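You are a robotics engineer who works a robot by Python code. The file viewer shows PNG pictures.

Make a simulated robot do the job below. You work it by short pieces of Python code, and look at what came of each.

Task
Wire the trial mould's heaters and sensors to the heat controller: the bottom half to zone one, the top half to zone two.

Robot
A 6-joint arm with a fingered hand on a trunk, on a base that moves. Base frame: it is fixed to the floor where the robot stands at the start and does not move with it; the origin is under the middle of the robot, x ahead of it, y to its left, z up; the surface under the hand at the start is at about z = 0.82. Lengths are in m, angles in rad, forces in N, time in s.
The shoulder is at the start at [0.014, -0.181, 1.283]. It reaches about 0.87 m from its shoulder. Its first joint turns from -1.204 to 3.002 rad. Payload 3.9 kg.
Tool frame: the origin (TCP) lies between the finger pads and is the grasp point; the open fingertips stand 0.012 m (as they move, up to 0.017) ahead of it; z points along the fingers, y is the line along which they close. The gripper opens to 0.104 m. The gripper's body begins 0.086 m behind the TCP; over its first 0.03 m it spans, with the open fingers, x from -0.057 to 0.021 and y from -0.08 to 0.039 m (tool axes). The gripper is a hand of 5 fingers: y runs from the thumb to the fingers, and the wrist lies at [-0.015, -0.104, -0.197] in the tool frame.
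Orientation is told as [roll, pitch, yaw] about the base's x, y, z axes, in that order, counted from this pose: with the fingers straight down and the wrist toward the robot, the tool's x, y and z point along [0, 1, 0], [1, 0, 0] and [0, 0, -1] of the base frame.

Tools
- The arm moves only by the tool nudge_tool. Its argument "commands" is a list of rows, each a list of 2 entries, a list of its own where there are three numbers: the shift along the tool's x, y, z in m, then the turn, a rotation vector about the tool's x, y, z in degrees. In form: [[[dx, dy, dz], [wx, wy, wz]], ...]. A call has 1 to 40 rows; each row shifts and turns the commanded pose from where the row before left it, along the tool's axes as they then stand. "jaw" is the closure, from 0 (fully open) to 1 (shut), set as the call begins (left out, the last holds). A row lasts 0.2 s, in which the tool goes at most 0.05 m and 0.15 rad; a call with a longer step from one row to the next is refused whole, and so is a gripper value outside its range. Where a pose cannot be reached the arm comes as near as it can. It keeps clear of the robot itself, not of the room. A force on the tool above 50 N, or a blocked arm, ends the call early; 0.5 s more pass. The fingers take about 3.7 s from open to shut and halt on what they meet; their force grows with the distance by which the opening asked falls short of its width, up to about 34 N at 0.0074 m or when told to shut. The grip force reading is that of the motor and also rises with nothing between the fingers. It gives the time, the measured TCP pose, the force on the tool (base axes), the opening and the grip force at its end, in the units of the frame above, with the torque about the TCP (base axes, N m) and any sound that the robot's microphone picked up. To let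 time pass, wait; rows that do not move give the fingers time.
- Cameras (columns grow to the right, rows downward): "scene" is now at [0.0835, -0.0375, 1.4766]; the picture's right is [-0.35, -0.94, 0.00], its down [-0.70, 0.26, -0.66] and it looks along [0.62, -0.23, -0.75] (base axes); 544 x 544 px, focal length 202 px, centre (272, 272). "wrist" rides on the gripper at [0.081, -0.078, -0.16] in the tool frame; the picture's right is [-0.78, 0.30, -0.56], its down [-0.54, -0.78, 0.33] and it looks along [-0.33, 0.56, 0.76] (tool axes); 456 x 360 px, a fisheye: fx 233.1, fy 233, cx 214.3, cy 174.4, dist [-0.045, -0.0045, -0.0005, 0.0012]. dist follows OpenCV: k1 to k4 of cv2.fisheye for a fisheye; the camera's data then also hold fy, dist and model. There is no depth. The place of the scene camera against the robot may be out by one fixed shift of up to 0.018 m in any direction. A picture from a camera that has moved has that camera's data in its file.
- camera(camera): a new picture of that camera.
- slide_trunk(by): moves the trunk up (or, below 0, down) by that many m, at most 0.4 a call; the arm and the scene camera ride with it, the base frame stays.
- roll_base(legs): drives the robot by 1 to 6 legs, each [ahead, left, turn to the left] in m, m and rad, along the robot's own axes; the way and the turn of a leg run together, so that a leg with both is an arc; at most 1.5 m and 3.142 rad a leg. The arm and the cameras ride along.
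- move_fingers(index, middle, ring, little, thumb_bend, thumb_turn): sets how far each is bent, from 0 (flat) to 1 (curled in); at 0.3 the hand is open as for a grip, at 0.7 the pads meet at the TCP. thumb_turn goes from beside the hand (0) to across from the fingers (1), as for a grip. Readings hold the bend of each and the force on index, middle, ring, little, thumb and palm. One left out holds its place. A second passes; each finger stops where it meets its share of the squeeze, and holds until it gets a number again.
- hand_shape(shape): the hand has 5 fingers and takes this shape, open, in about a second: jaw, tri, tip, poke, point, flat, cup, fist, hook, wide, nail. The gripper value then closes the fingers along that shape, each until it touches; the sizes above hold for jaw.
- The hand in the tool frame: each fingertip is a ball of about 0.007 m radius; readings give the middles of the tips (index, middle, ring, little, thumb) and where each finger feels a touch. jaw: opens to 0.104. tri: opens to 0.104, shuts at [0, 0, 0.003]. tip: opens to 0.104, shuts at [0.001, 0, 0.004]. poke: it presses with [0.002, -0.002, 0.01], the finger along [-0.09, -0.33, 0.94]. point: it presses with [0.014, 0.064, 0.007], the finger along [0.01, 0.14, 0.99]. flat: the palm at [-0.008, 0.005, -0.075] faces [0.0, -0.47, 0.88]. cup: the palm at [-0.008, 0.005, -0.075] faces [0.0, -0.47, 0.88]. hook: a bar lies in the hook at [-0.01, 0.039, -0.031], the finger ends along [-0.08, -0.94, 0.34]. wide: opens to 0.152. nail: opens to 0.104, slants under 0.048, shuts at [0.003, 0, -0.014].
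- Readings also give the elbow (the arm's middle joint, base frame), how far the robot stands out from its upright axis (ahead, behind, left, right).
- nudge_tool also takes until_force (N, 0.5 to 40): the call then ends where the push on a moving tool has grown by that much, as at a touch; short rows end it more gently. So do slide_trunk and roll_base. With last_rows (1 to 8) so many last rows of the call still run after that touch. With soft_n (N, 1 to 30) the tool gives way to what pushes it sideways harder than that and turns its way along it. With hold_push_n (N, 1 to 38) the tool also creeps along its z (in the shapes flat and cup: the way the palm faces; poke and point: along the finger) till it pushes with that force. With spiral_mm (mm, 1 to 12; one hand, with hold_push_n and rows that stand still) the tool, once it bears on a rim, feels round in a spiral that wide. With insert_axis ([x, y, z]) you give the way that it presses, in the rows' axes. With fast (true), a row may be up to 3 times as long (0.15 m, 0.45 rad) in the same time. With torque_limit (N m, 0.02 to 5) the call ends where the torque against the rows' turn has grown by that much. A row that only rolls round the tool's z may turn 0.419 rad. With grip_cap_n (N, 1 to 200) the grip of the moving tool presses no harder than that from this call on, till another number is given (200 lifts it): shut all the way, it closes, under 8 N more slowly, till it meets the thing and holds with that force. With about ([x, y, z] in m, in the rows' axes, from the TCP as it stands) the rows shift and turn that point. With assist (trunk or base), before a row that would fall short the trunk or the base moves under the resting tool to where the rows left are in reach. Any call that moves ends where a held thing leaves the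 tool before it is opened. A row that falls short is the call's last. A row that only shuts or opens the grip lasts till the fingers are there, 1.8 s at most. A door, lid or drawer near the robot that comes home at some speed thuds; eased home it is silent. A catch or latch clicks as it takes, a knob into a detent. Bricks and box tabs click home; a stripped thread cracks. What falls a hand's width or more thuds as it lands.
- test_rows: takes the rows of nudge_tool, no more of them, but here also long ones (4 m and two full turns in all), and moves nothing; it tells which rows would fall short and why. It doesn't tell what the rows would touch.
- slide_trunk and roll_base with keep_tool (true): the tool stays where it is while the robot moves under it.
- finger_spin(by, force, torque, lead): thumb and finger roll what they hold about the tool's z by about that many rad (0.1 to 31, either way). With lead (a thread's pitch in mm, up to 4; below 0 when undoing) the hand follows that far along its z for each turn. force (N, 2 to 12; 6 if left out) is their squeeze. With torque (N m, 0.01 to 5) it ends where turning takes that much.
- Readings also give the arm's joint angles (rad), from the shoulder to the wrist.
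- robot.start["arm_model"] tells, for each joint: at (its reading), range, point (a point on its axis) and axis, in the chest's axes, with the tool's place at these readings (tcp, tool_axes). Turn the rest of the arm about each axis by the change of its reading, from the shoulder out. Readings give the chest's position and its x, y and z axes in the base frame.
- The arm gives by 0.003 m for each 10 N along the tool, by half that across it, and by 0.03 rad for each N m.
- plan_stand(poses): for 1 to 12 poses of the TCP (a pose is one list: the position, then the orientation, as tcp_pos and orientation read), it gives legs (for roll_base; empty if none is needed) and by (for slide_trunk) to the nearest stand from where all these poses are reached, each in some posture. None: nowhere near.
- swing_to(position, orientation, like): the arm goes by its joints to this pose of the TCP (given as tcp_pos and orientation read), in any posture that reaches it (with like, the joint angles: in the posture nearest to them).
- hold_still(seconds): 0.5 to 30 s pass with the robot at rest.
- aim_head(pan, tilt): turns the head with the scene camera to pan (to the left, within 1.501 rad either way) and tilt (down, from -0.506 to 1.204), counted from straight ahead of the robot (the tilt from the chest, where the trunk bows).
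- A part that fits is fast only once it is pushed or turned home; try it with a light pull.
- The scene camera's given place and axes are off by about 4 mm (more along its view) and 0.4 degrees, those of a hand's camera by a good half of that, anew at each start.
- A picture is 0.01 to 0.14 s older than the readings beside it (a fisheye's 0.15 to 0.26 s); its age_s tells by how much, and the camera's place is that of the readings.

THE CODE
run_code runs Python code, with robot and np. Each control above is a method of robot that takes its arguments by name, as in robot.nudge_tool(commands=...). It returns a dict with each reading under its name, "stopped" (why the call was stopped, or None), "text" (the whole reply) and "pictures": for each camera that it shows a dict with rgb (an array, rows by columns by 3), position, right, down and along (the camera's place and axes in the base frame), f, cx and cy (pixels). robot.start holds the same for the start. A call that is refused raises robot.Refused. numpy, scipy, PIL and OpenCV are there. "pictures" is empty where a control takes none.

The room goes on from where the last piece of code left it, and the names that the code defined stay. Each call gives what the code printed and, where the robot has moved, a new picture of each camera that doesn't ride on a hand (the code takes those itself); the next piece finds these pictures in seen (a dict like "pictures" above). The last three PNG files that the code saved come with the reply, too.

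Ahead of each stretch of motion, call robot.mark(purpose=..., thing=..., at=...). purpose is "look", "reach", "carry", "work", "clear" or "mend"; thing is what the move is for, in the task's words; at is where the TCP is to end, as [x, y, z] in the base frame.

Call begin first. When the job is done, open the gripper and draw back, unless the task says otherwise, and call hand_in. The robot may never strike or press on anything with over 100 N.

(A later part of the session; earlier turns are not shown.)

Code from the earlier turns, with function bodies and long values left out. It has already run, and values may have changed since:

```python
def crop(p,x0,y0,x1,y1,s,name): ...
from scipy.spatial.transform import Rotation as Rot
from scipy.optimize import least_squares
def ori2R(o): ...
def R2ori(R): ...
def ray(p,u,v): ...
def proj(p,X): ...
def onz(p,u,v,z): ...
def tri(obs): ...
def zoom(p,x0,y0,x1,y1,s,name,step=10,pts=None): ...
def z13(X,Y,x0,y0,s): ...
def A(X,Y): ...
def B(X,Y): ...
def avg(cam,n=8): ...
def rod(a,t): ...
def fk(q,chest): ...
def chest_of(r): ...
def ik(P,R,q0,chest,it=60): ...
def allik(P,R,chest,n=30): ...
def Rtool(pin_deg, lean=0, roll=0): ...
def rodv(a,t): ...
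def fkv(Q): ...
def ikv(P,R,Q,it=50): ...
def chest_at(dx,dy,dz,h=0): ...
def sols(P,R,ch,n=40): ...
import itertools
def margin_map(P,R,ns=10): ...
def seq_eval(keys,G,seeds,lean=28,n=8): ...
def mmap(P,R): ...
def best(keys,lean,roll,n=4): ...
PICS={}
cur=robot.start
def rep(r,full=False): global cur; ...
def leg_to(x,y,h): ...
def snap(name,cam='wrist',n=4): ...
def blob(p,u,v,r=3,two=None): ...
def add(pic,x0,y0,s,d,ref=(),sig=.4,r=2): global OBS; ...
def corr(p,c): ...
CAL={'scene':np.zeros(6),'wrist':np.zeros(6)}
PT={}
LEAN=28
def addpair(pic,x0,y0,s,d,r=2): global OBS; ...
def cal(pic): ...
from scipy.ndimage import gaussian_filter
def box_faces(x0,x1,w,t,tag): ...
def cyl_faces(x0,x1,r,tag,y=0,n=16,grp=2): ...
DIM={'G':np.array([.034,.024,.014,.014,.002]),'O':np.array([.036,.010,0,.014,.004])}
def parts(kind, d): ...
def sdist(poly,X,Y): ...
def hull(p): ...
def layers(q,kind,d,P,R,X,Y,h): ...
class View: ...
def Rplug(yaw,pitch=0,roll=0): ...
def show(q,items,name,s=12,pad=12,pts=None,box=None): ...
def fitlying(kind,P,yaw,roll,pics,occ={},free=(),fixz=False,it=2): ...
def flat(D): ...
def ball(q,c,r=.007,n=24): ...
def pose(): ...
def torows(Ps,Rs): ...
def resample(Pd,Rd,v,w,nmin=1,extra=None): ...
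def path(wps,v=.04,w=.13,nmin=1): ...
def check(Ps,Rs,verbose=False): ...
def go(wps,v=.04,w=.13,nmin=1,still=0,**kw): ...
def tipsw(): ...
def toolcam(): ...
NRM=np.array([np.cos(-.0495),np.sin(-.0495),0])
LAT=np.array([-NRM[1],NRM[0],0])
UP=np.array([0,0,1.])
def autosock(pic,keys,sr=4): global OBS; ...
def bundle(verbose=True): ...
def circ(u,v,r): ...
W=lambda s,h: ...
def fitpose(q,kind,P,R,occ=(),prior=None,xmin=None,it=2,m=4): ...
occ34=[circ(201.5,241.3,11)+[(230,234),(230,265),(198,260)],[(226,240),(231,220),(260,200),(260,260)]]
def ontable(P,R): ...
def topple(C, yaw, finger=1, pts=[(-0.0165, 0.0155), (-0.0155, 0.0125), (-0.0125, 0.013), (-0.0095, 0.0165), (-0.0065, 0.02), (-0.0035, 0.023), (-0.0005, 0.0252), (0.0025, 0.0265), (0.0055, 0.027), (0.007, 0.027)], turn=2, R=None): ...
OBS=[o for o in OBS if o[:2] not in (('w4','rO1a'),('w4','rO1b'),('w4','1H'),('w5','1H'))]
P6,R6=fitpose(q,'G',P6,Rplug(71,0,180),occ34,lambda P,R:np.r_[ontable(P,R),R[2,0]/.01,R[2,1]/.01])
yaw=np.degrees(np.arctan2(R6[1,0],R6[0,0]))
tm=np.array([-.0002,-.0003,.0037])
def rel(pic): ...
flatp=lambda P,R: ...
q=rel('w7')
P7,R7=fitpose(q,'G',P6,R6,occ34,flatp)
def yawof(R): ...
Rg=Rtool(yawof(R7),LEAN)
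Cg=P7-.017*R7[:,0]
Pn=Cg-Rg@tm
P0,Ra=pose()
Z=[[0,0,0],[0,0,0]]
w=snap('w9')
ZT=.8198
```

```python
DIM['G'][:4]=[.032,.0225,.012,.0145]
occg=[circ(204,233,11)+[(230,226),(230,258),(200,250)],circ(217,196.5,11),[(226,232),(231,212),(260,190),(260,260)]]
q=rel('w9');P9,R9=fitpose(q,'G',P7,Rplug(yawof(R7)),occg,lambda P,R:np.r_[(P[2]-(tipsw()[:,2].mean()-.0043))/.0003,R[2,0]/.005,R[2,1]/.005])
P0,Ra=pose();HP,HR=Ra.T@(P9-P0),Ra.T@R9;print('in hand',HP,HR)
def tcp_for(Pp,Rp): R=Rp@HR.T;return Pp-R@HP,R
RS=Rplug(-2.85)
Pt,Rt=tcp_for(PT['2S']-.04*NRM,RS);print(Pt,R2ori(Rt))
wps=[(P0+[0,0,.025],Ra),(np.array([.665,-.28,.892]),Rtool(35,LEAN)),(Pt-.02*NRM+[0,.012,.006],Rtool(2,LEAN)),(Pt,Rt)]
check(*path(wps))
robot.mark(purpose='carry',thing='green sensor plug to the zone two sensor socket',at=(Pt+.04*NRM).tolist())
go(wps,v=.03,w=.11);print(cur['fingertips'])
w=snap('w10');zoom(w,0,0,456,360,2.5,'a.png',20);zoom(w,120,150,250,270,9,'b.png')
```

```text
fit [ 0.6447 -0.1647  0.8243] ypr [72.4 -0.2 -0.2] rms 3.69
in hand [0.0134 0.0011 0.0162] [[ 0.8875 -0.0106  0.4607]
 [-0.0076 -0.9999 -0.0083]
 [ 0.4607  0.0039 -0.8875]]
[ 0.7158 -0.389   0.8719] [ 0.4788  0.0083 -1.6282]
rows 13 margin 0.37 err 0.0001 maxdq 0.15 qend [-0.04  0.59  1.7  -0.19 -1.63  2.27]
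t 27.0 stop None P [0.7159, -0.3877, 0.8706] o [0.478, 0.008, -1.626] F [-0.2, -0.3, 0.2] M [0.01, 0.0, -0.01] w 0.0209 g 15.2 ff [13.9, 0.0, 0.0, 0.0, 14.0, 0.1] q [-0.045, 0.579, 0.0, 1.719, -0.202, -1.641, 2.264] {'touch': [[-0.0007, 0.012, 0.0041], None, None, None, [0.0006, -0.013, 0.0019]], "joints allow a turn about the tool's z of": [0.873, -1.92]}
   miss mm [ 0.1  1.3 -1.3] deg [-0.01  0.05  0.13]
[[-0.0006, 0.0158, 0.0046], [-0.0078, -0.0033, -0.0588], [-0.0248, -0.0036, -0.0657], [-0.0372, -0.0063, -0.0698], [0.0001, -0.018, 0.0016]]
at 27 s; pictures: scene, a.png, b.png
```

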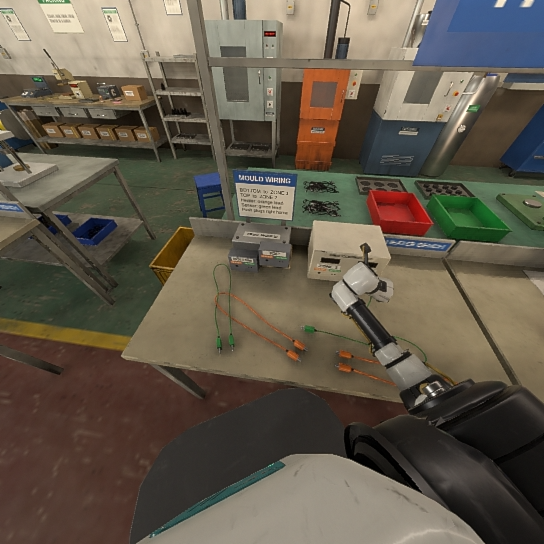

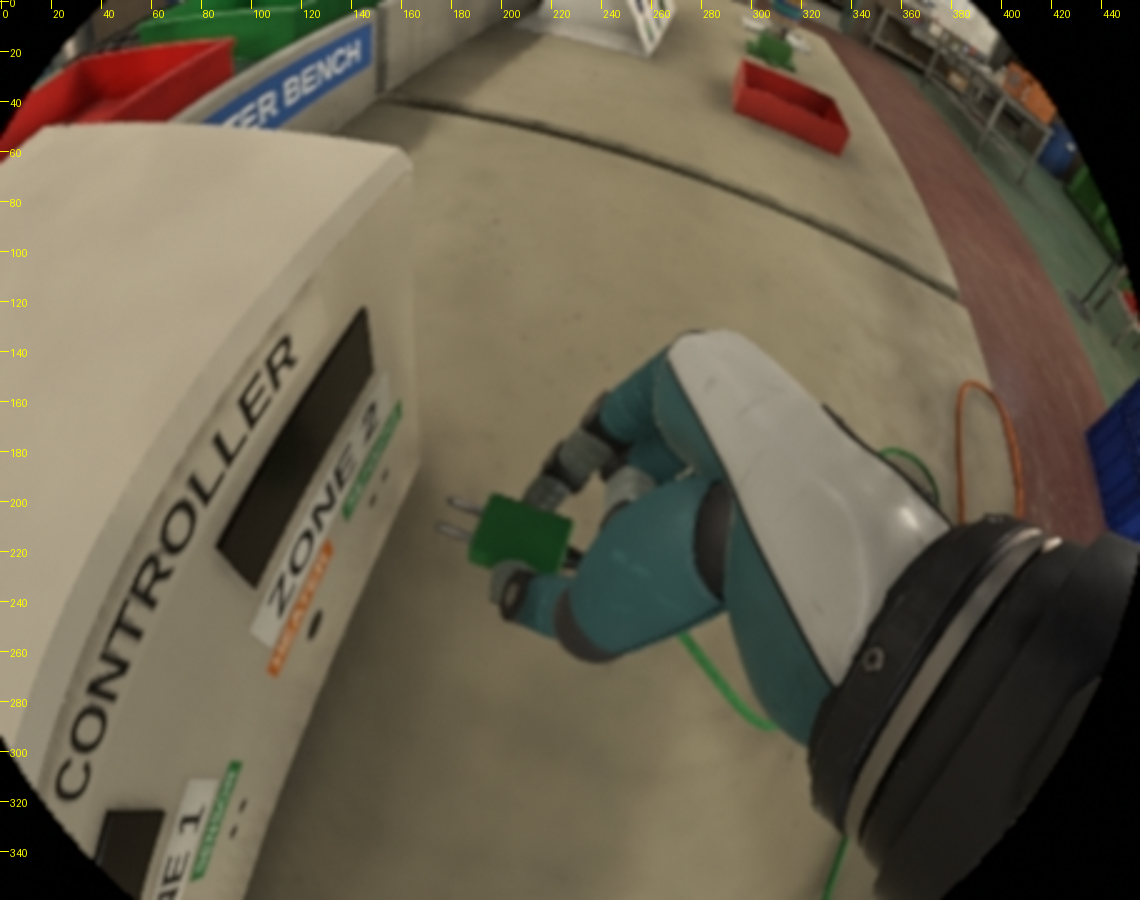

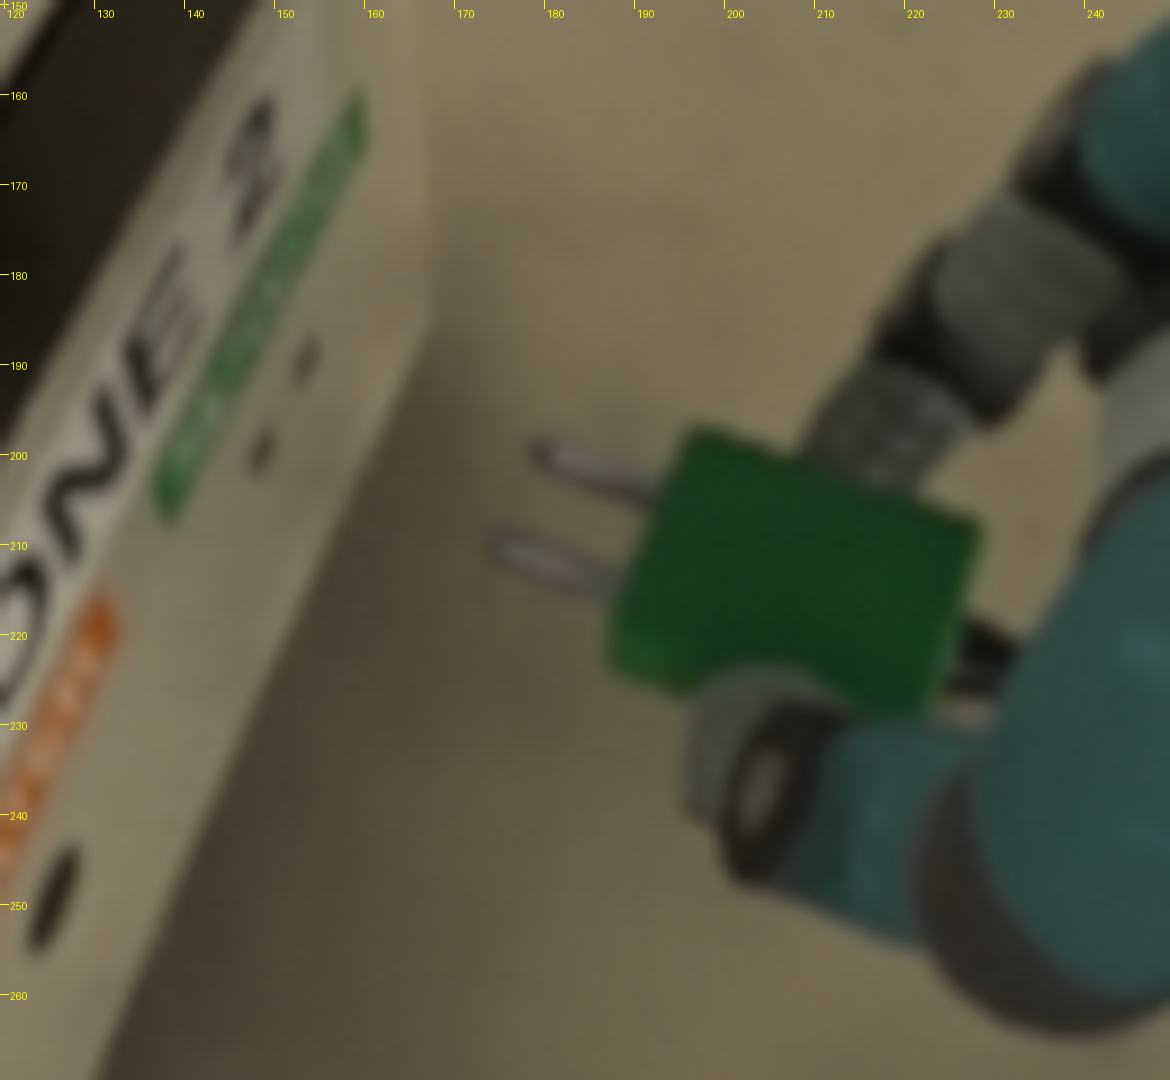

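```python
def blob2(p,u,v,r,S0):
    g=p['rgb'].astype(float).mean(2);u0,v0=int(round(u)),int(round(v));ys,xs=np.mgrid[v0-12:v0+13,u0-12:u0+13]
    ok=(ys>=0)&(xs>=0)&(ys<g.shape[0])&(xs<g.shape[1]);ys=ys[ok];xs=xs[ok]
    Li=np.linalg.inv(np.linalg.cholesky(S0));m=np.linalg.norm(np.c_[xs-u,ys-v]@Li.T,axis=1)<=r;xs=xs[m];ys=ys[m];z=g[ys,xs]
    def f(a):
        d=np.c_[xs-a[2],ys-a[3]]@Li.T;return np.r_[a[0]+a[5]*(xs-u)+a[6]*(ys-v)-a[1]*np.exp(-((d**2).sum(1)/(2*a[4]**2))**a[7])-z,a[5]*5,a[6]*5,(a[7]-1.2)*5]
    a=least_squares(f,[z.max(),np.ptp(z),u,v,1.1,0,0,1.2]).x;return a[2],a[3]
def autosock(pic,keys,sr=4):
    global OBS
    from scipy.ndimage import map_coordinates
    q=cal(pic);g=gaussian_filter(q['rgb'].astype(float).mean(2),1.);g=g-gaussian_filter(g,4)
    for k in keys:
        X=[PT[k]] if k[1]=='H' else [PT[k]+.0054*LAT,PT[k]-.0054*LAT];U=proj(q,np.array(X));rad=.0047 if k[1]=='H' else .002
        J=(proj(q,np.array([PT[k]+rad*LAT,PT[k]+rad*UP]))-proj(q,PT[k])).T;S=J@J.T/4+np.eye(2)*.9
        off=np.array([[0,0],[.6,0],[-.6,0],[0,.6],[0,-.6]])@J.T
        sh=np.array(list(itertools.product(np.arange(-sr,sr+.1,.5),repeat=2)));sc=[max(map_coordinates(g,(u+off+s).T[::-1],order=1).mean() for u in U) for s in sh];U1=U+sh[np.argmin(sc)]
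        for _ in range(2): U1=np.array([blob2(q,*u,2.7,S) for u in U1])
        u=U1.mean(0);print(k,(u-U.mean(0)).round(1),end='; ')
        OBS=[o for o in OBS if o[:2]!=(pic,k)]+[(pic,k,u[0],u[1],.2)]
    print()
for n in ('w2','w3','w4','w5','w6','w7','w8'): autosock(n,['1H','1S','2H','2S','BH','BS','TH','TS'],2)
OBS=[o for o in OBS if o[0]!='w9']
autosock('w10',['1S','2H','2S'],3)
bundle(2)
def inhand(pic,kind,occ,sp=.0004,sr=.03):
    global HP,HR
    q=rel(pic);p=PICS[pic];Pp,Rp=p['P']+p['R']@HP,p['R']@HR;d=Pp-q['position'];d/=np.linalg.norm(d);gc=lambda P,R:P-.017*R[:,0]
    def pr(P,R):
        rv=Rot.from_matrix(Rp.T@R).as_rotvec();return np.r_[(gc(P,R)-gc(Pp,Rp))@d/sp*3,rv[0]/(sr if kind=='G' else .001)*3,rv[1]/sr*3]
    P,R=fitpose(q,kind,Pp,Rp,occ,pr);print(' slip mm',(Rp.T@(P-Pp)*1000).round(1),'deg',np.degrees(Rot.from_matrix(Rp.T@R).as_rotvec()).round(1));return p['R'].T@(P-p['P']),p['R'].T@R
def vistcp(pic):
    a_,b_=cal(pic),rel(pic);p=PICS[pic];D=np.c_[a_['right'],a_['down'],a_['along']]@np.c_[b_['right'],b_['down'],b_['along']].T
    return a_['position']+D@(p['P']-b_['position']),D@p['R']
def report(pic,k,kind,name='a.png',H=None):
    hp,hr=H or (HP,HR);Pv,Rv=vistcp(pic);Pp,Rp=Pv+Rv@hp,Rv@hr;tip=Pp+DIM[kind][3]*Rp[:,0];B=np.c_[NRM,LAT,UP]
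    print('vis-read',((Pv-PICS[pic]['P'])*1000).round(1),'tip-socket (in,left,up) mm',(B.T@(tip-PT[k])*1000).round(1),'face',(B.T@(Pp-PT[k])*1000).round(1),'ypr',Rot.from_matrix(B.T@Rp).as_euler('ZYX',degrees=True).round(1))
    show(cal(pic),[(kind,Pp,Rp)],name,pts=[PT[k]+s*LAT-d*NRM for s in ((.0054,-.0054) if kind=='G' else (0,)) for d in (0,.01,.02,.03)]);return Pv,Rv
d=PT['1H']-PT['2S'];print('panel yaw',np.degrees(np.arctan2(-d[0],d[1])));d=PT['BH']-PT['TS'];print(np.degrees(np.arctan2(-d[0],d[1])))
H1=inhand('w10','G',occg);report('w10','2S','G','a.png');report('w10','2S','G','b.png',H1)
```

```text
1H [ 0.1 -0. ]; 1S [-0. -0.]; 2H [ 0.1 -0. ]; 2S [-0. -0.]; BH [ 0. -0.]; BS [-0. -0.]; TH [-0.   0.1]; TS [-0.1  0. ]; 
1H [0.1 0.1]; 1S [-0.  0.]; 2H [0. 0.]; 2S [0.  0.1]; BH [ 0.  -0.1]; BS [-0.  -0.1]; TH [-0.1 -0. ]; TS [-0.1 -0. ]; 
1H [0.1 0. ]; 1S [-0.  0.]; 2H [ 0.1 -0. ]; 2S [0.1 0.1]; BH [0.1 0. ]; BS [-0.  -0.1]; TH [0. 0.]; TS [-0.1 -0.1]; 
1H [0.2 0.1]; 1S [0.1 0. ]; 2H [ 0. -0.]; 2S [-0.1  0. ]; BH [-0.  0.]; BS [-0.1  0. ]; TH [ 0.1 -0. ]; TS [ 0. -0.]; 
1H [ 0.3 -0. ]; 1S [ 0.1 -0. ]; 2H [ 0.1 -0.1]; 2S [ 0.  -0.1]; BH [0. 0.]; BS [0.1 0. ]; TH [0.1 0. ]; TS [-0. -0.]; 
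1H [ 0.2 -0. ]; 1S [0.1 0. ]; 2H [0.1 0. ]; 2S [ 0. -0.]; BH [-0.1  0. ]; BS [-0.1  0. ]; TH [-0. -0.]; TS [-0.1 -0.1]; 
1H [0.2 0. ]; 1S [0.1 0. ]; 2H [0.1 0. ]; 2S [ 0.1 -0. ]; BH [0. 0.]; BS [-0.1 -0. ]; TH [0.  0.1]; TS [-0. -0.]; 
1S [3.5 1.6]; 2H [2.8 2.8]; 2S [2.8 2.1]; 
tips [[0.5, -0.3], [-0.0, -0.2], [0.6, -0.4]]
s0 rms 0.17 [-0.6 -1.3 -0.3 -0.2  0.   0.1] []
s1 rms 0.08 [ 0.3  1.5  0.3  0.3  0.  -0.1] []
w0 rms 0.25 [ 1.6 -0.2 -1.3  0.4  0.2 -0.5] []
w1 rms 0.18 [ 0.5  2.   0.3  0.3 -0.1  2.9] []
w10 rms 0.25 [-0.3 -0.8  1.  -0.5 -0.8 -0.3] []
w2 rms 0.17 [-1.2 -0.3  1.7  0.   0.6  0.1] []
w3 rms 0.17 [ 1.1  0.5 -0.2  0.1 -0.9 -0.5] []
w4 rms 0.1 [-0.8 -0.2 -0.7  0.3  0.5  0.2] []
w5 rms 0.16 [-0.2 -0.5  0.3 -0.6  0.3 -0.5] []
w6 rms 0.04 [-0.8  0.6  0.5  0.3  1.  -1.3] []
w7 rms 0.04 [-0.7 -0.9 -0.8 -1.1  0.2  1.1] []
w8 rms 0.03 [ 0.4  0.1  0.4 -0.  -0.3 -0.1] []
[ 0.001   0.0051  0.0051 -0.0019  0.0016 -0.0035] table 0.819868535274414
{'1H': [0.7833, -0.2047, 0.8639], '1S': [0.7803, -0.2606, 0.8639], '2H': [0.7763, -0.3362, 0.864], '2S': [0.7733, -0.3921, 0.864], 'BH': [0.8025, 0.1337, 0.851], 'BS': [0.7994, 0.0775, 0.851], 'TH': [0.7959, 0.0055, 0.903], 'TS': [0.7928, -0.0507, 0.903]}
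panel yaw -3.0737673769235583
-2.986330853928094
fit [ 0.735  -0.3896  0.8624] ypr [-2.  -0.6  1.3] rms 2.5
 slip mm [-0.1  0.1  0. ] deg [ 1.3 -0.7  0.7]
vis-read [-0.6 -0.1  0.6] tip-socket (in,left,up) mm [-24.2   0.3  -1.1] face [-38.7   0.3  -1.1] ypr [ 0.   0.  -0.1]
vis-read [-0.6 -0.1  0.6] tip-socket (in,left,up) mm [-24.4   0.6  -0.9] face [-38.9   0.4  -1. ] ypr [ 0.7 -0.7  1.3]
at 27 s; pictures: a.png, b.png
```

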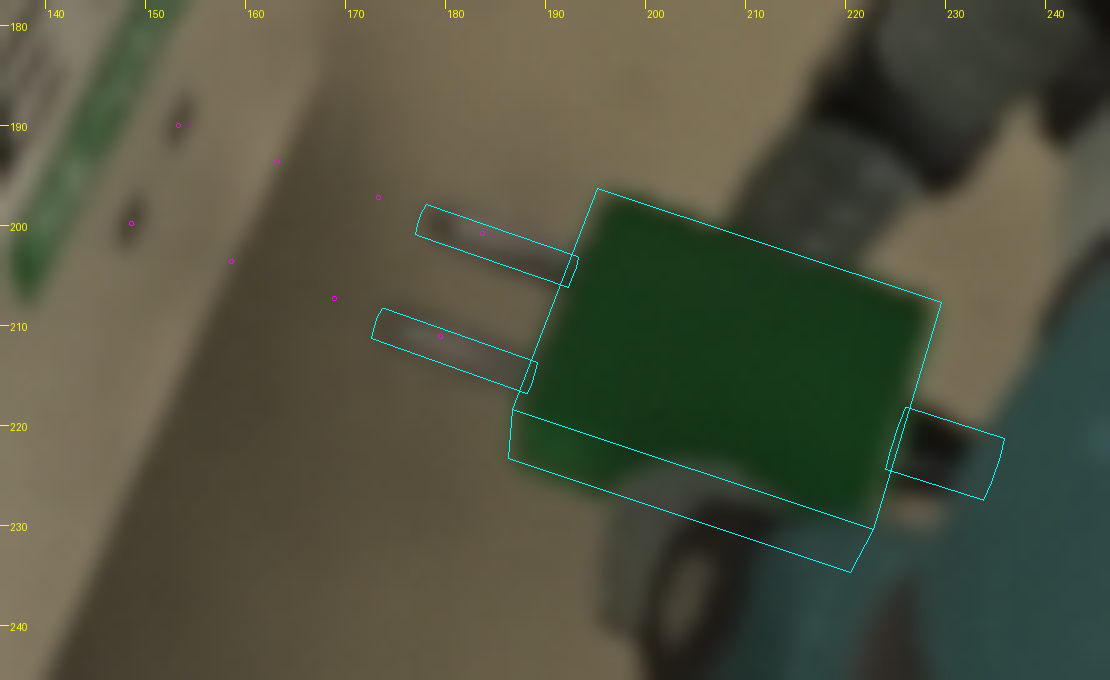

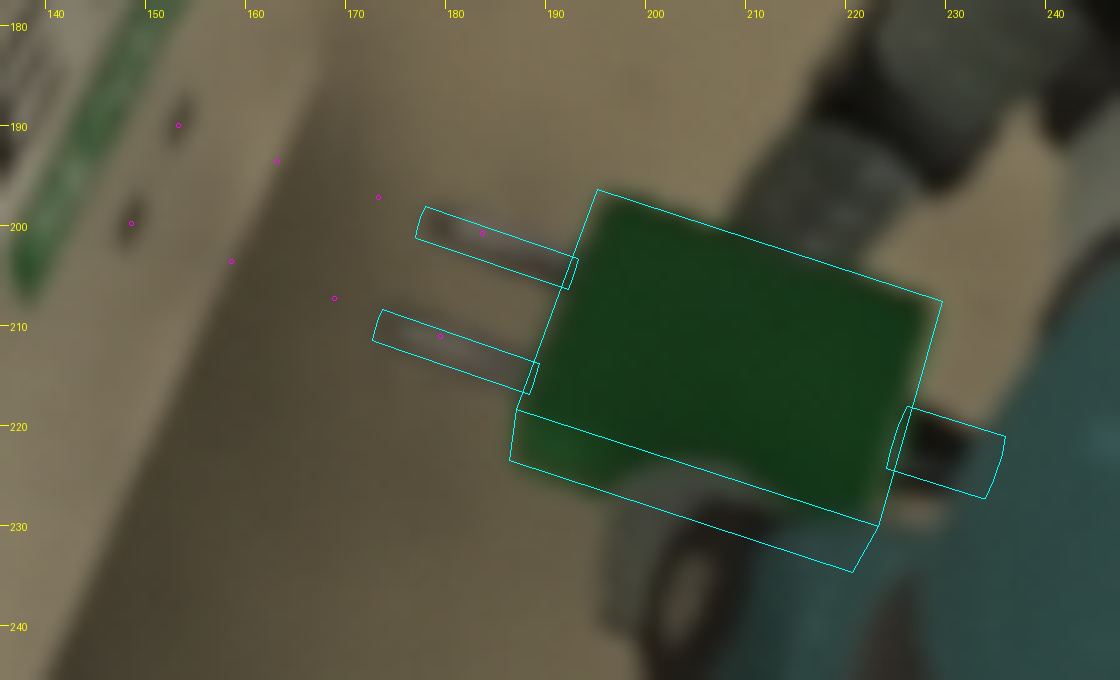

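```python
NRM=Rplug(-3.03)[:,0];LAT=np.cross(UP,NRM);RS=Rplug(-3.03);BB=np.c_[NRM,LAT,UP]
DIM['G'][:4]=[.031,.0218,.012,.0142]
tc=corr(toolcam(),CAL['wrist']);d=HP-tc['position'];d/=np.linalg.norm(d);HP=HP-.0015*d
def steps(L,still=0,**kw):
    # L: list of (in,left,up) steps in mm
    P0,Ra=pose();r=rep(robot.nudge_tool(commands=[[(Ra.T@BB@np.array(s)/1000).tolist(),[0,0,0]] for s in L]+[Z]*still,**kw));print('   moved',(BB.T@(pose()[0]-P0)*1000).round(1),'tips',cur['fingertips'][0],cur['fingertips'][4]);return r
robot.mark(purpose='work',thing='push the green sensor plug into the zone two sensor socket',at=(pose()[0]+.039*NRM).tolist())
steps([(4,-.3,.15),(5,-.4,.15),(5,0,0),(4,0,0),(3,0,0)]+[(2,0,0)]*9,until_force=4.)
w=snap('w11');zoom(w,140,160,250,260,10,'b.png')
autosock('w11',['1S','2H'],3)
```

```text
t 29.9 stop stopped in row 12: the force on the tool changed by as much as was asked; the commanded pose now lies on the row's line, as far along as the tool got P [0.745, -0.3901, 0.8716] o [0.476, 0.008, -1.628] F [-1.8, -1.0, 0.2] M [-0.04, -0.01, 0.0] w 0.0198 g 24.0 ff [21.6, 0.0, 0.0, 0.1, 20.6, 0.0] q [0.061, 0.562, 0.0, 1.599, -0.216, -1.599, 2.213] {'touch': [[-0.0005, 0.0128, 0.0037], None, None, None, [-0.0005, -0.0114, 0.0021]], "joints allow a turn about the tool's z of": [1.047, -1.745], 'stopped in row 12': "the force on the tool changed by as much as was asked; the commanded pose now lies on the row's line, as far along as the tool got"}
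   moved [29.2 -0.9  1. ] tips [-0.0006, 0.0158, 0.0046] [0.0004, -0.0172, 0.0011]
1S [-1.7 -4.1]; 2H [-0.4  1.7];
at 30 s; pictures: scene, b.png
```

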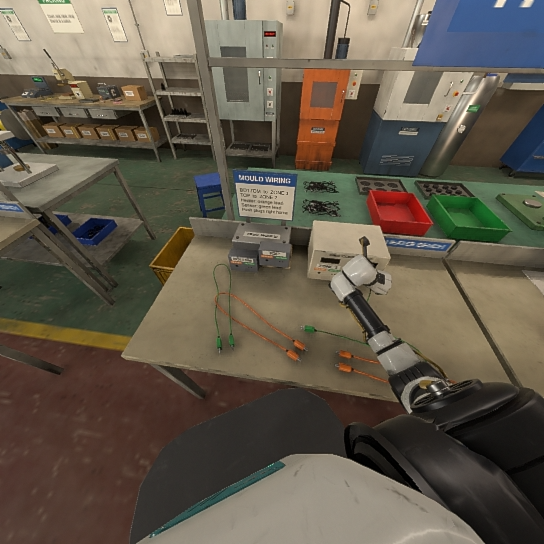

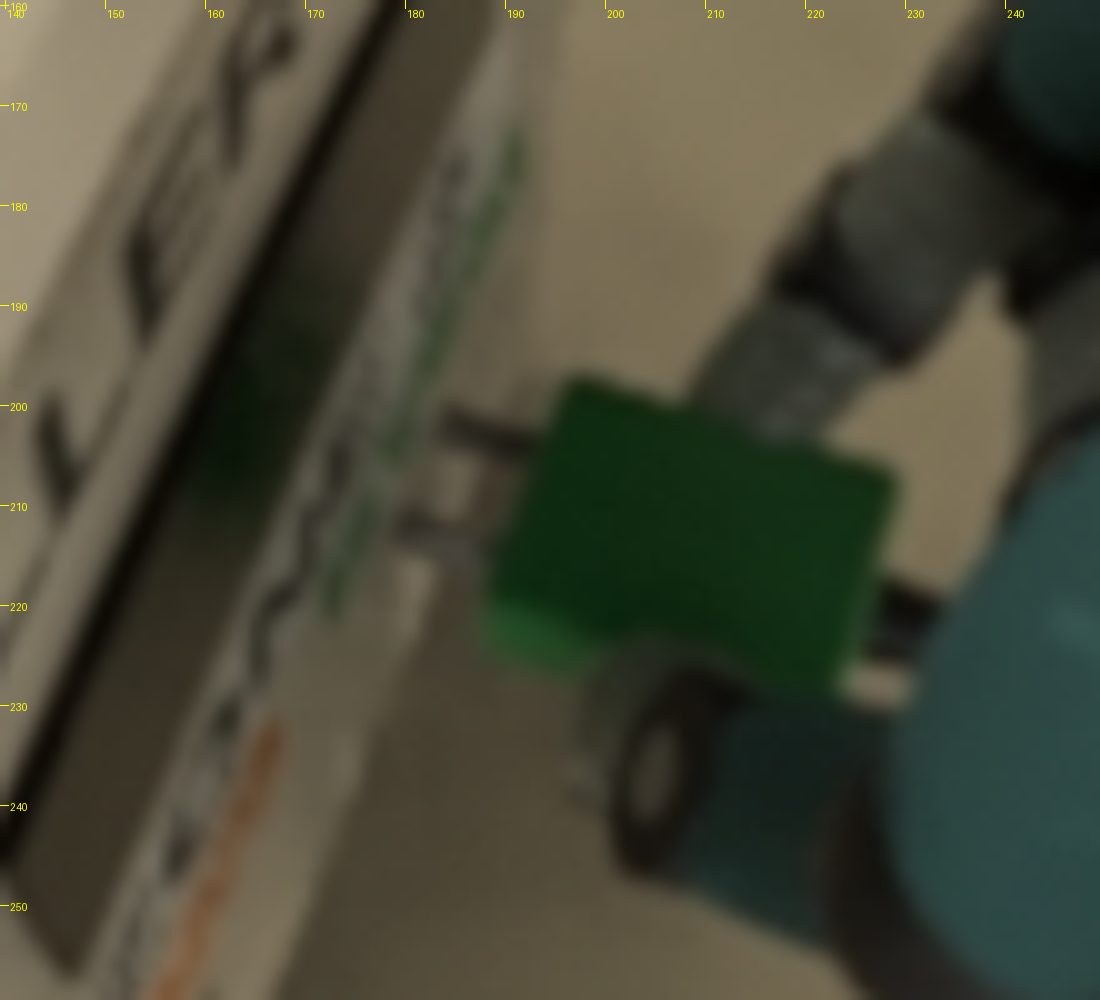

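```python
OBS=[o for o in OBS if o[0]!='w11']
steps([(1.5,0,0)]*9,until_force=13.)
w=snap('w12');zoom(w,140,160,250,260,10,'b.png')
```

```text
t 32.5 stop stopped in row 9: the force on the tool changed by as much as was asked; the commanded pose now lies on the row's line, as far along as the tool got P [0.7528, -0.3915, 0.8722] o [0.476, 0.009, -1.629] F [-7.2, -0.3, -0.1] M [-0.01, 0.01, 0.01] w 0.0197 g 34.3 ff [29.2, 0.0, 0.1, 0.0, 29.6, 0.0] q [0.086, 0.557, 0.0, 1.566, -0.218, -1.585, 2.203] {'touch': [[0.0004, 0.0146, 0.0033], None, None, None, [-0.0009, -0.0114, 0.0018]], "joints allow a turn about the tool's z of": [1.047, -1.745], 'stopped in row 9': "the force on the tool changed by as much as was asked; the commanded pose now lies on the row's line, as far along as the tool got"}
   moved [ 7.9 -1.   0.6] tips [0.0001, 0.0181, 0.0031] [-0.0022, -0.0151, 0.0026]
at 33 s; pictures: scene, b.png
```

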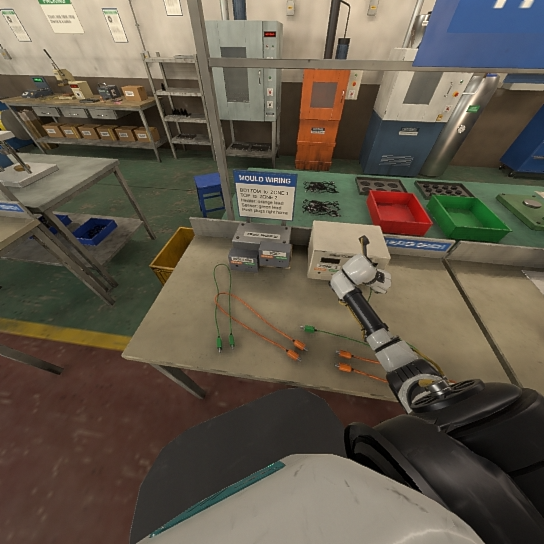

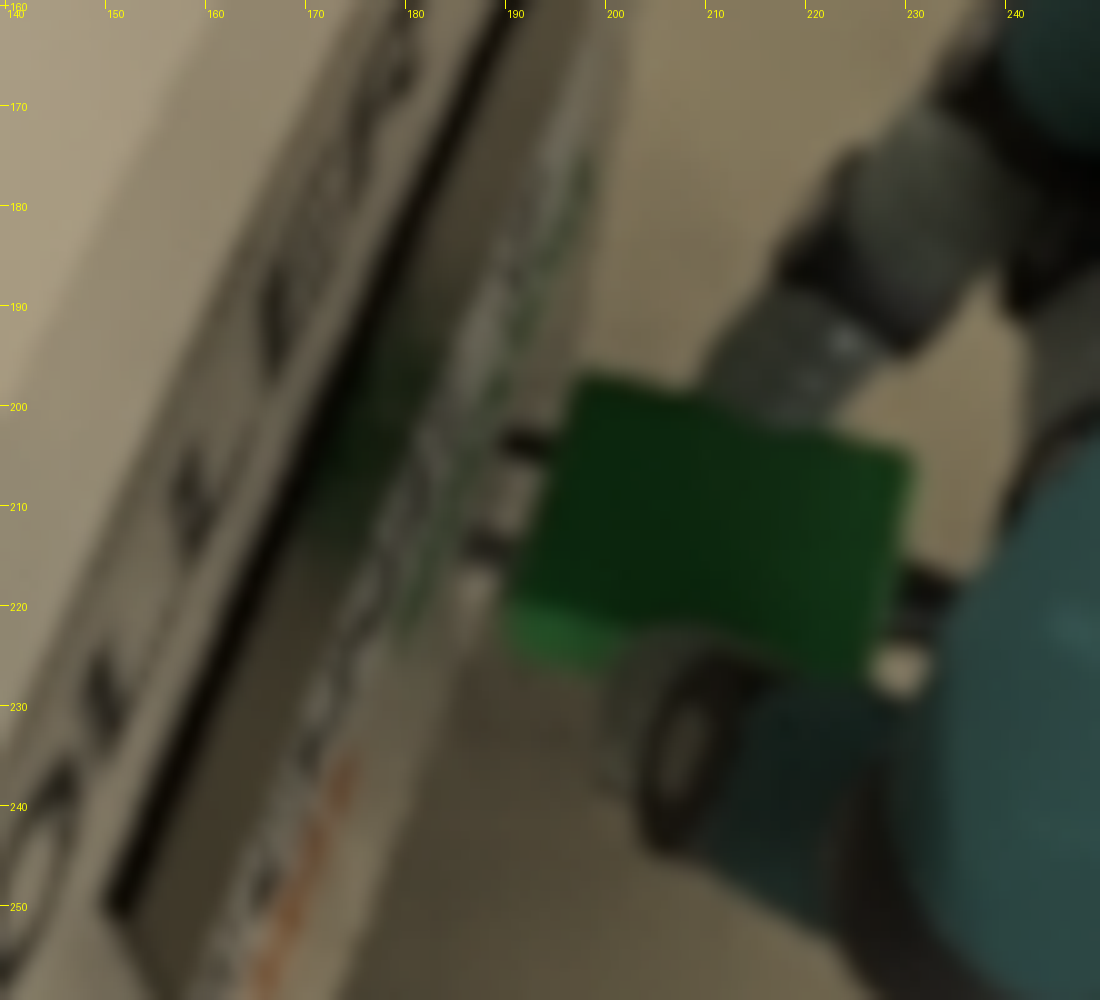

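```python
def occ_now(pic):
    p=PICS[pic];t=corr(toolcam(),CAL['wrist']);(ui,vi),(ut,vt)=proj(t,p['tips'][[0,4]])
    return [circ(ut,vt,11.5)+[(ut+26,vt-7),(ut+26,vt+25),(ut-4,vt+17)],circ(ui+1.5,vi-2.5,11),[(226,232),(231,212),(260,190),(260,260)]]
for n in ('w10','w11','w12'):
    H=inhand(n,'G',occ_now(n));report(n,'2S','G',n+'.png',H)
```

```text
fit [ 0.7345 -0.389   0.8638] ypr [-2.4 -0.1  1.4] rms 2.41
 slip mm [-0.6  0.1  0.1] deg [ 1.4 -0.1  0.3]
vis-read [-0.4 -0.2  0.7] tip-socket (in,left,up) mm [-25.1   0.9   0.5] face [-39.3   0.8   0.5] ypr [ 0.5 -0.1  1.3]
fit [ 0.7631 -0.3917  0.8641] ypr [-1.8  2.3  0.3] rms 3.86
 slip mm [-1.  -0.2 -0.5] deg [0.3 2.1 1. ]
vis-read [0.3 0.3 0.9] tip-socket (in,left,up) mm [4.4 0.4 0.5] face [-9.8  0.2  1.1] ypr [1.2 2.2 0.3]
fit [ 0.7697 -0.3933  0.8658] ypr [1.7 0.2 0.2] rms 4.23
 slip mm [-2.2 -0.4  0.5] deg [0.2 0.1 4.6]
vis-read [-2.2  1.1 -2.3] tip-socket (in,left,up) mm [ 8.4  0.8 -0.6] face [-5.8 -0.4 -0.5] ypr [4.7 0.3 0.2]
at 33 s; pictures: w10.png, w11.png, w12.png
```

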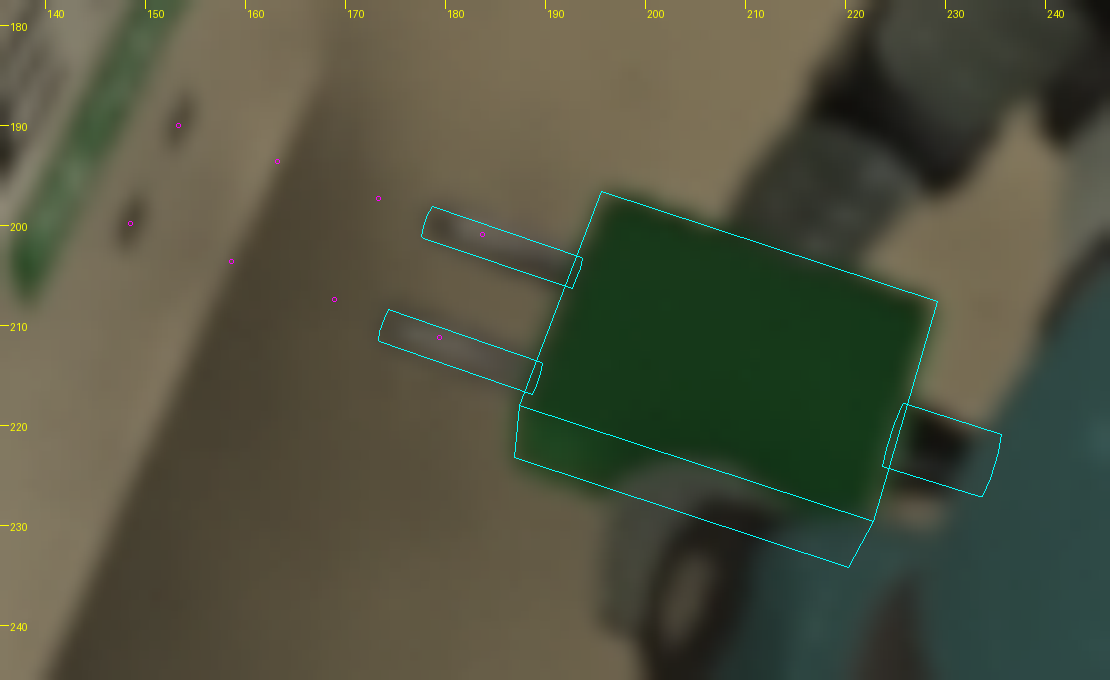

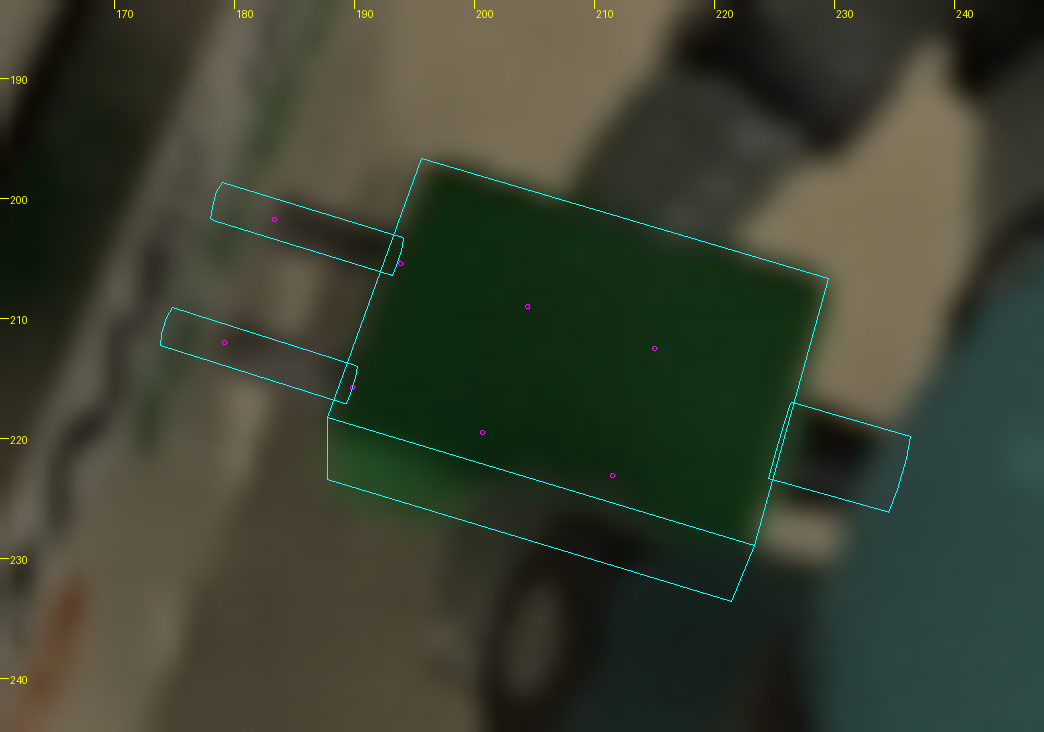

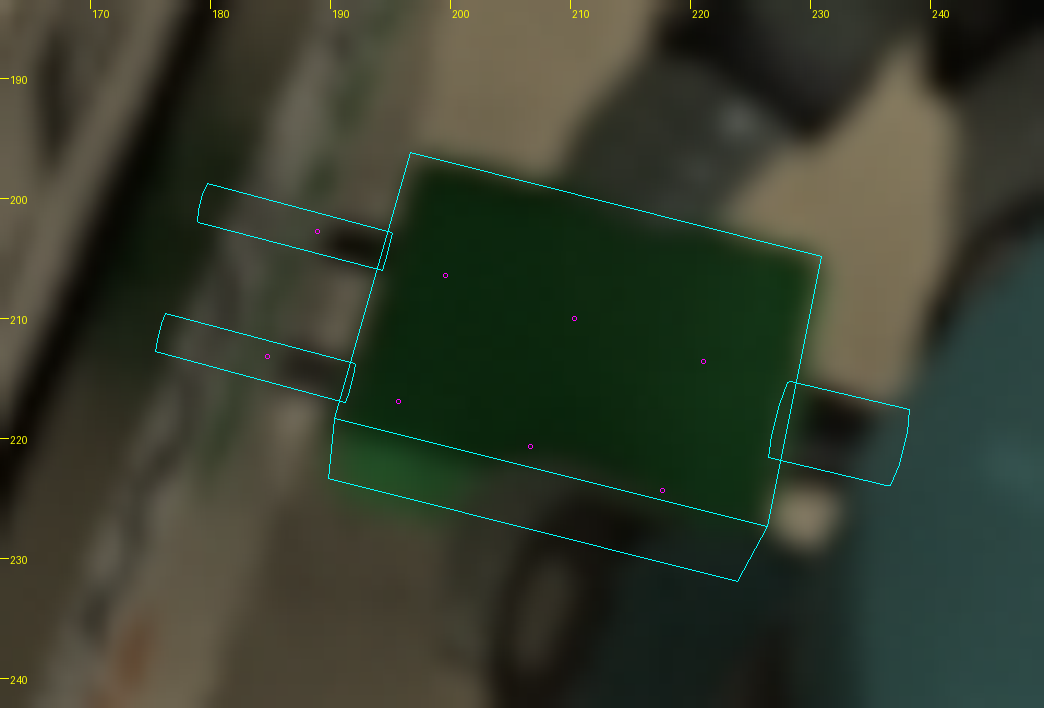

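```python
def push(L,pivot,**kw):
    # L: (in,left,up mm, yaw deg[, pitch deg]) ; turns are about the pivot
    P,R=pose();P0=P.copy();Ps=[P];Rs=[R]
    for s in L:
        D=rod(UP,np.radians(s[3]))@rod(LAT,np.radians(s[4] if len(s)>4 else 0));P=D@(P-pivot)+pivot+BB@np.array(s[:3])/1000;R=D@R;Ps.append(P);Rs.append(R)
    r=rep(robot.nudge_tool(commands=torows(Ps,Rs),**kw));print('   moved',(BB.T@(pose()[0]-P0)*1000).round(1),'tips',cur['fingertips'][0],cur['fingertips'][4]);return r
def look(n,k,kind):
    w=snap(n);zoom(w,140,160,250,260,10,'b.png');H=inhand(n,kind,occ_now(n));report(n,k,kind,'a.png',H);return H
push([(0,0,0,-2.5),(.5,0,0,-2.5),(1.5,0,0,-1)]+[(1.5,0,0,0)]*6,PT['2S'],until_force=13.)
H=look('w13','2S','G')
```

```text
t 34.7 stop None P [0.7587, -0.3886, 0.872] o [0.474, 0.006, -1.736] F [-18.5, 2.3, -1.4] M [0.01, 0.02, 0.02] w 0.0197 g 34.2 ff [29.0, 0.0, 0.0, 0.1, 30.4, 0.0] q [0.182, 0.506, 0.0, 1.464, -0.279, -1.634, 2.238] {'touch': [[0.0001, 0.015, 0.0027], None, None, None, [-0.0018, -0.0095, 0.0023]], "joints allow a turn about the tool's z of": [0.873, -1.92], 'heard': 'snap'}
   moved [ 5.7  3.2 -0.2] tips [0.0001, 0.0181, 0.0031] [-0.0028, -0.0148, 0.0004]
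fit [ 0.7806 -0.3917  0.8663] ypr [-2.6 -1.2 -0.4] rms 7.24
 slip mm [3.  1.  1.3] deg [-0.2 -1.5  6.4]
vis-read [-1.1  0.2 -0.1] tip-socket (in,left,up) mm [20.4  1.1  2.5] face [6.2 1.  2.2] ypr [ 0.3 -1.2 -0.5]
at 35 s; pictures: scene, b.png, a.png
```

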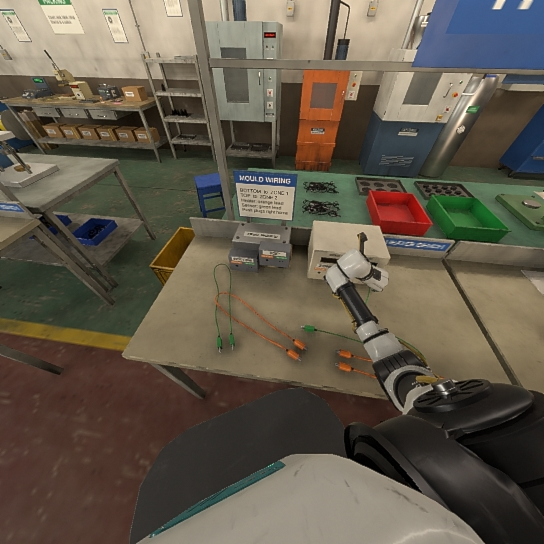

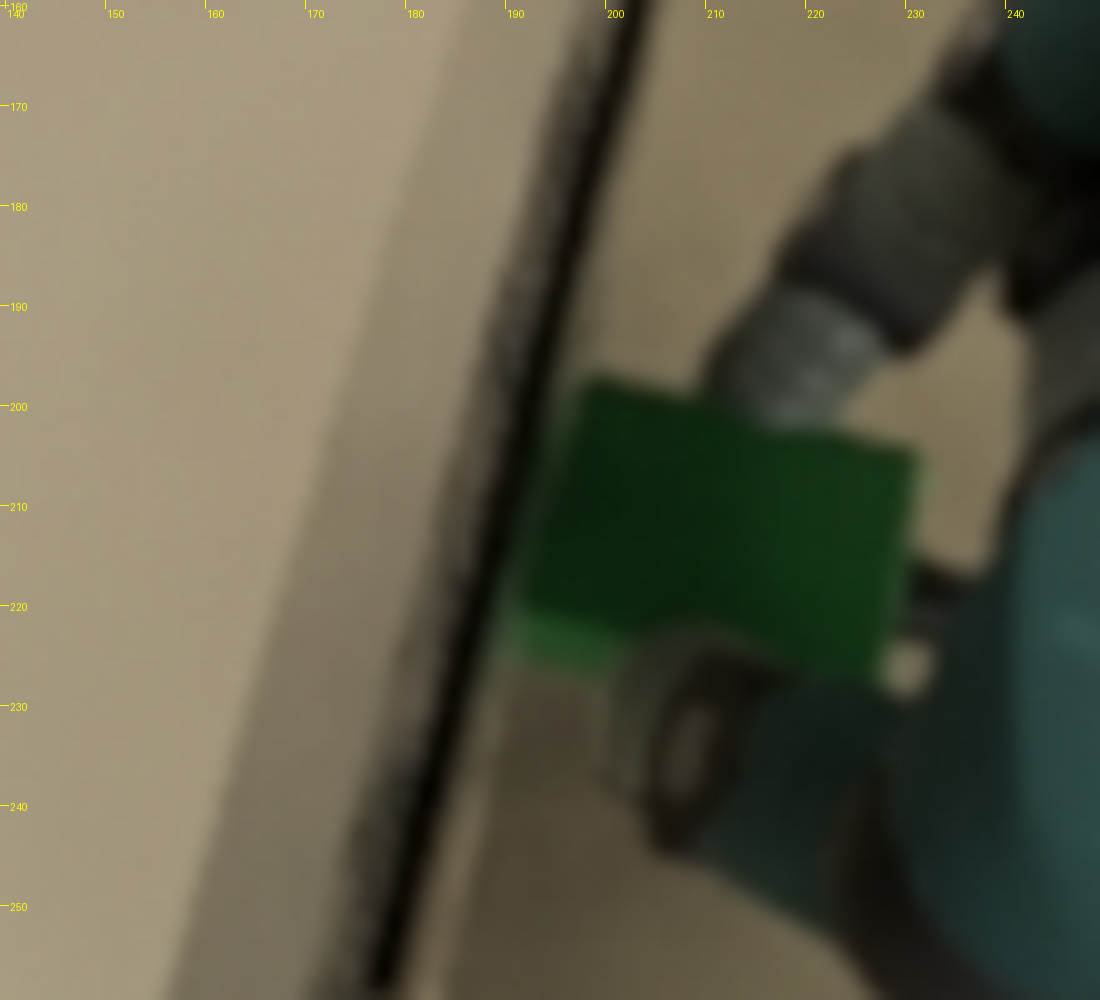

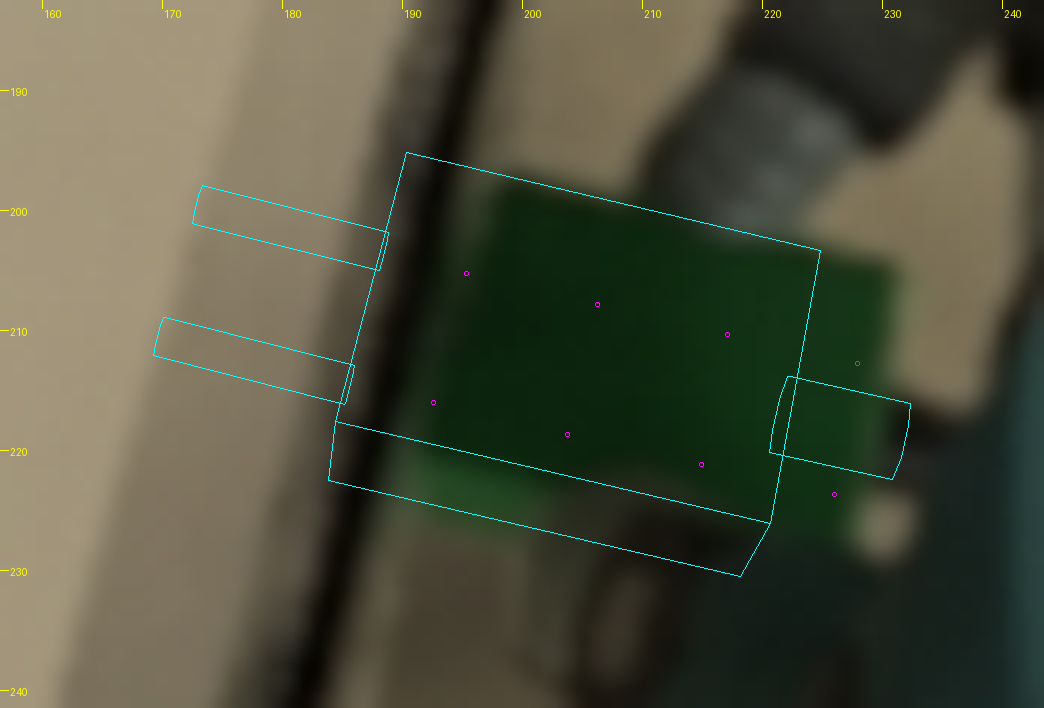

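```python
robot.mark(purpose='work',thing='light pull on the green plug in the zone two sensor socket',at=(pose()[0]-.003*NRM).tolist())
steps([(-2,0,0),(-2,0,0),(-1.5,0,0)],still=2)
```

```text
t 35.7 stop None P [0.7585, -0.3882, 0.872] o [0.481, 0.005, -1.737] F [-5.8, -0.3, -0.9] M [0.04, 0.03, -0.06] w 0.0199 g 34.0 ff [28.9, 0.2, 0.0, 0.0, 28.9, 0.0] q [0.169, 0.508, 0.0, 1.48, -0.279, -1.637, 2.246] {'mean force': [-6.89, 0.18, 0.21], 'touch': [[0.0, 0.0149, 0.003], None, None, None, [-0.0028, -0.0102, 0.0006]], "joints allow a turn about the tool's z of": [0.873, -1.92]}
   moved [-0.2  0.4  0. ] tips [-0.0002, 0.0196, 0.0033] [-0.0047, -0.0143, 0.0007]
at 36 s; pictures: scene
```

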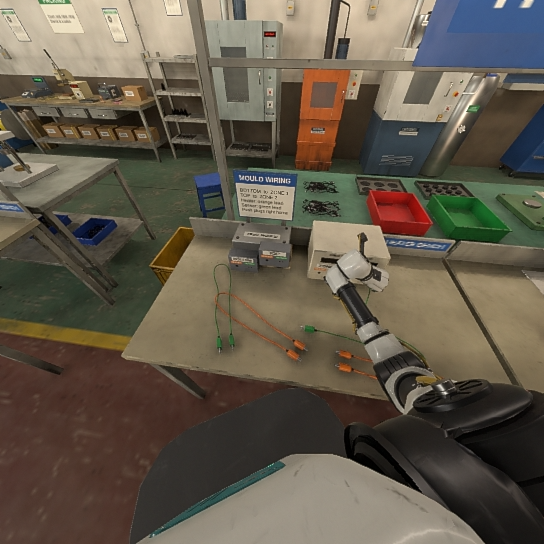

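```python
steps([(-2,0,0),(-1.5,0,0),(-1.3,0,0)],still=2)
w=snap('w14');zoom(w,140,160,250,260,10,'b.png')
s=snap('s4','scene');zoom(s,270,260,470,400,6,'c.png')
```

```text
t 37.2 stop None P [0.7558, -0.3892, 0.8715] o [0.482, 0.005, -1.732] F [0.6, 0.0, -3.0] M [0.01, -0.03, 0.0] w 0.0203 g 34.0 ff [28.2, 0.1, 0.0, 0.1, 27.8, 0.1] q [0.155, 0.511, 0.0, 1.501, -0.278, -1.641, 2.25] {'mean force': [0.54, -1.06, -2.94], 'touch': [[0.0002, 0.016, 0.0036], None, None, None, [-0.0024, -0.0096, 0.0023]], "joints allow a turn about the tool's z of": [0.873, -1.92]}
   moved [-2.6 -1.1 -0.5] tips [0.0003, 0.0184, 0.004] [-0.002, -0.0147, 0.0014]
at 37 s; pictures: scene, b.png, c.png
```

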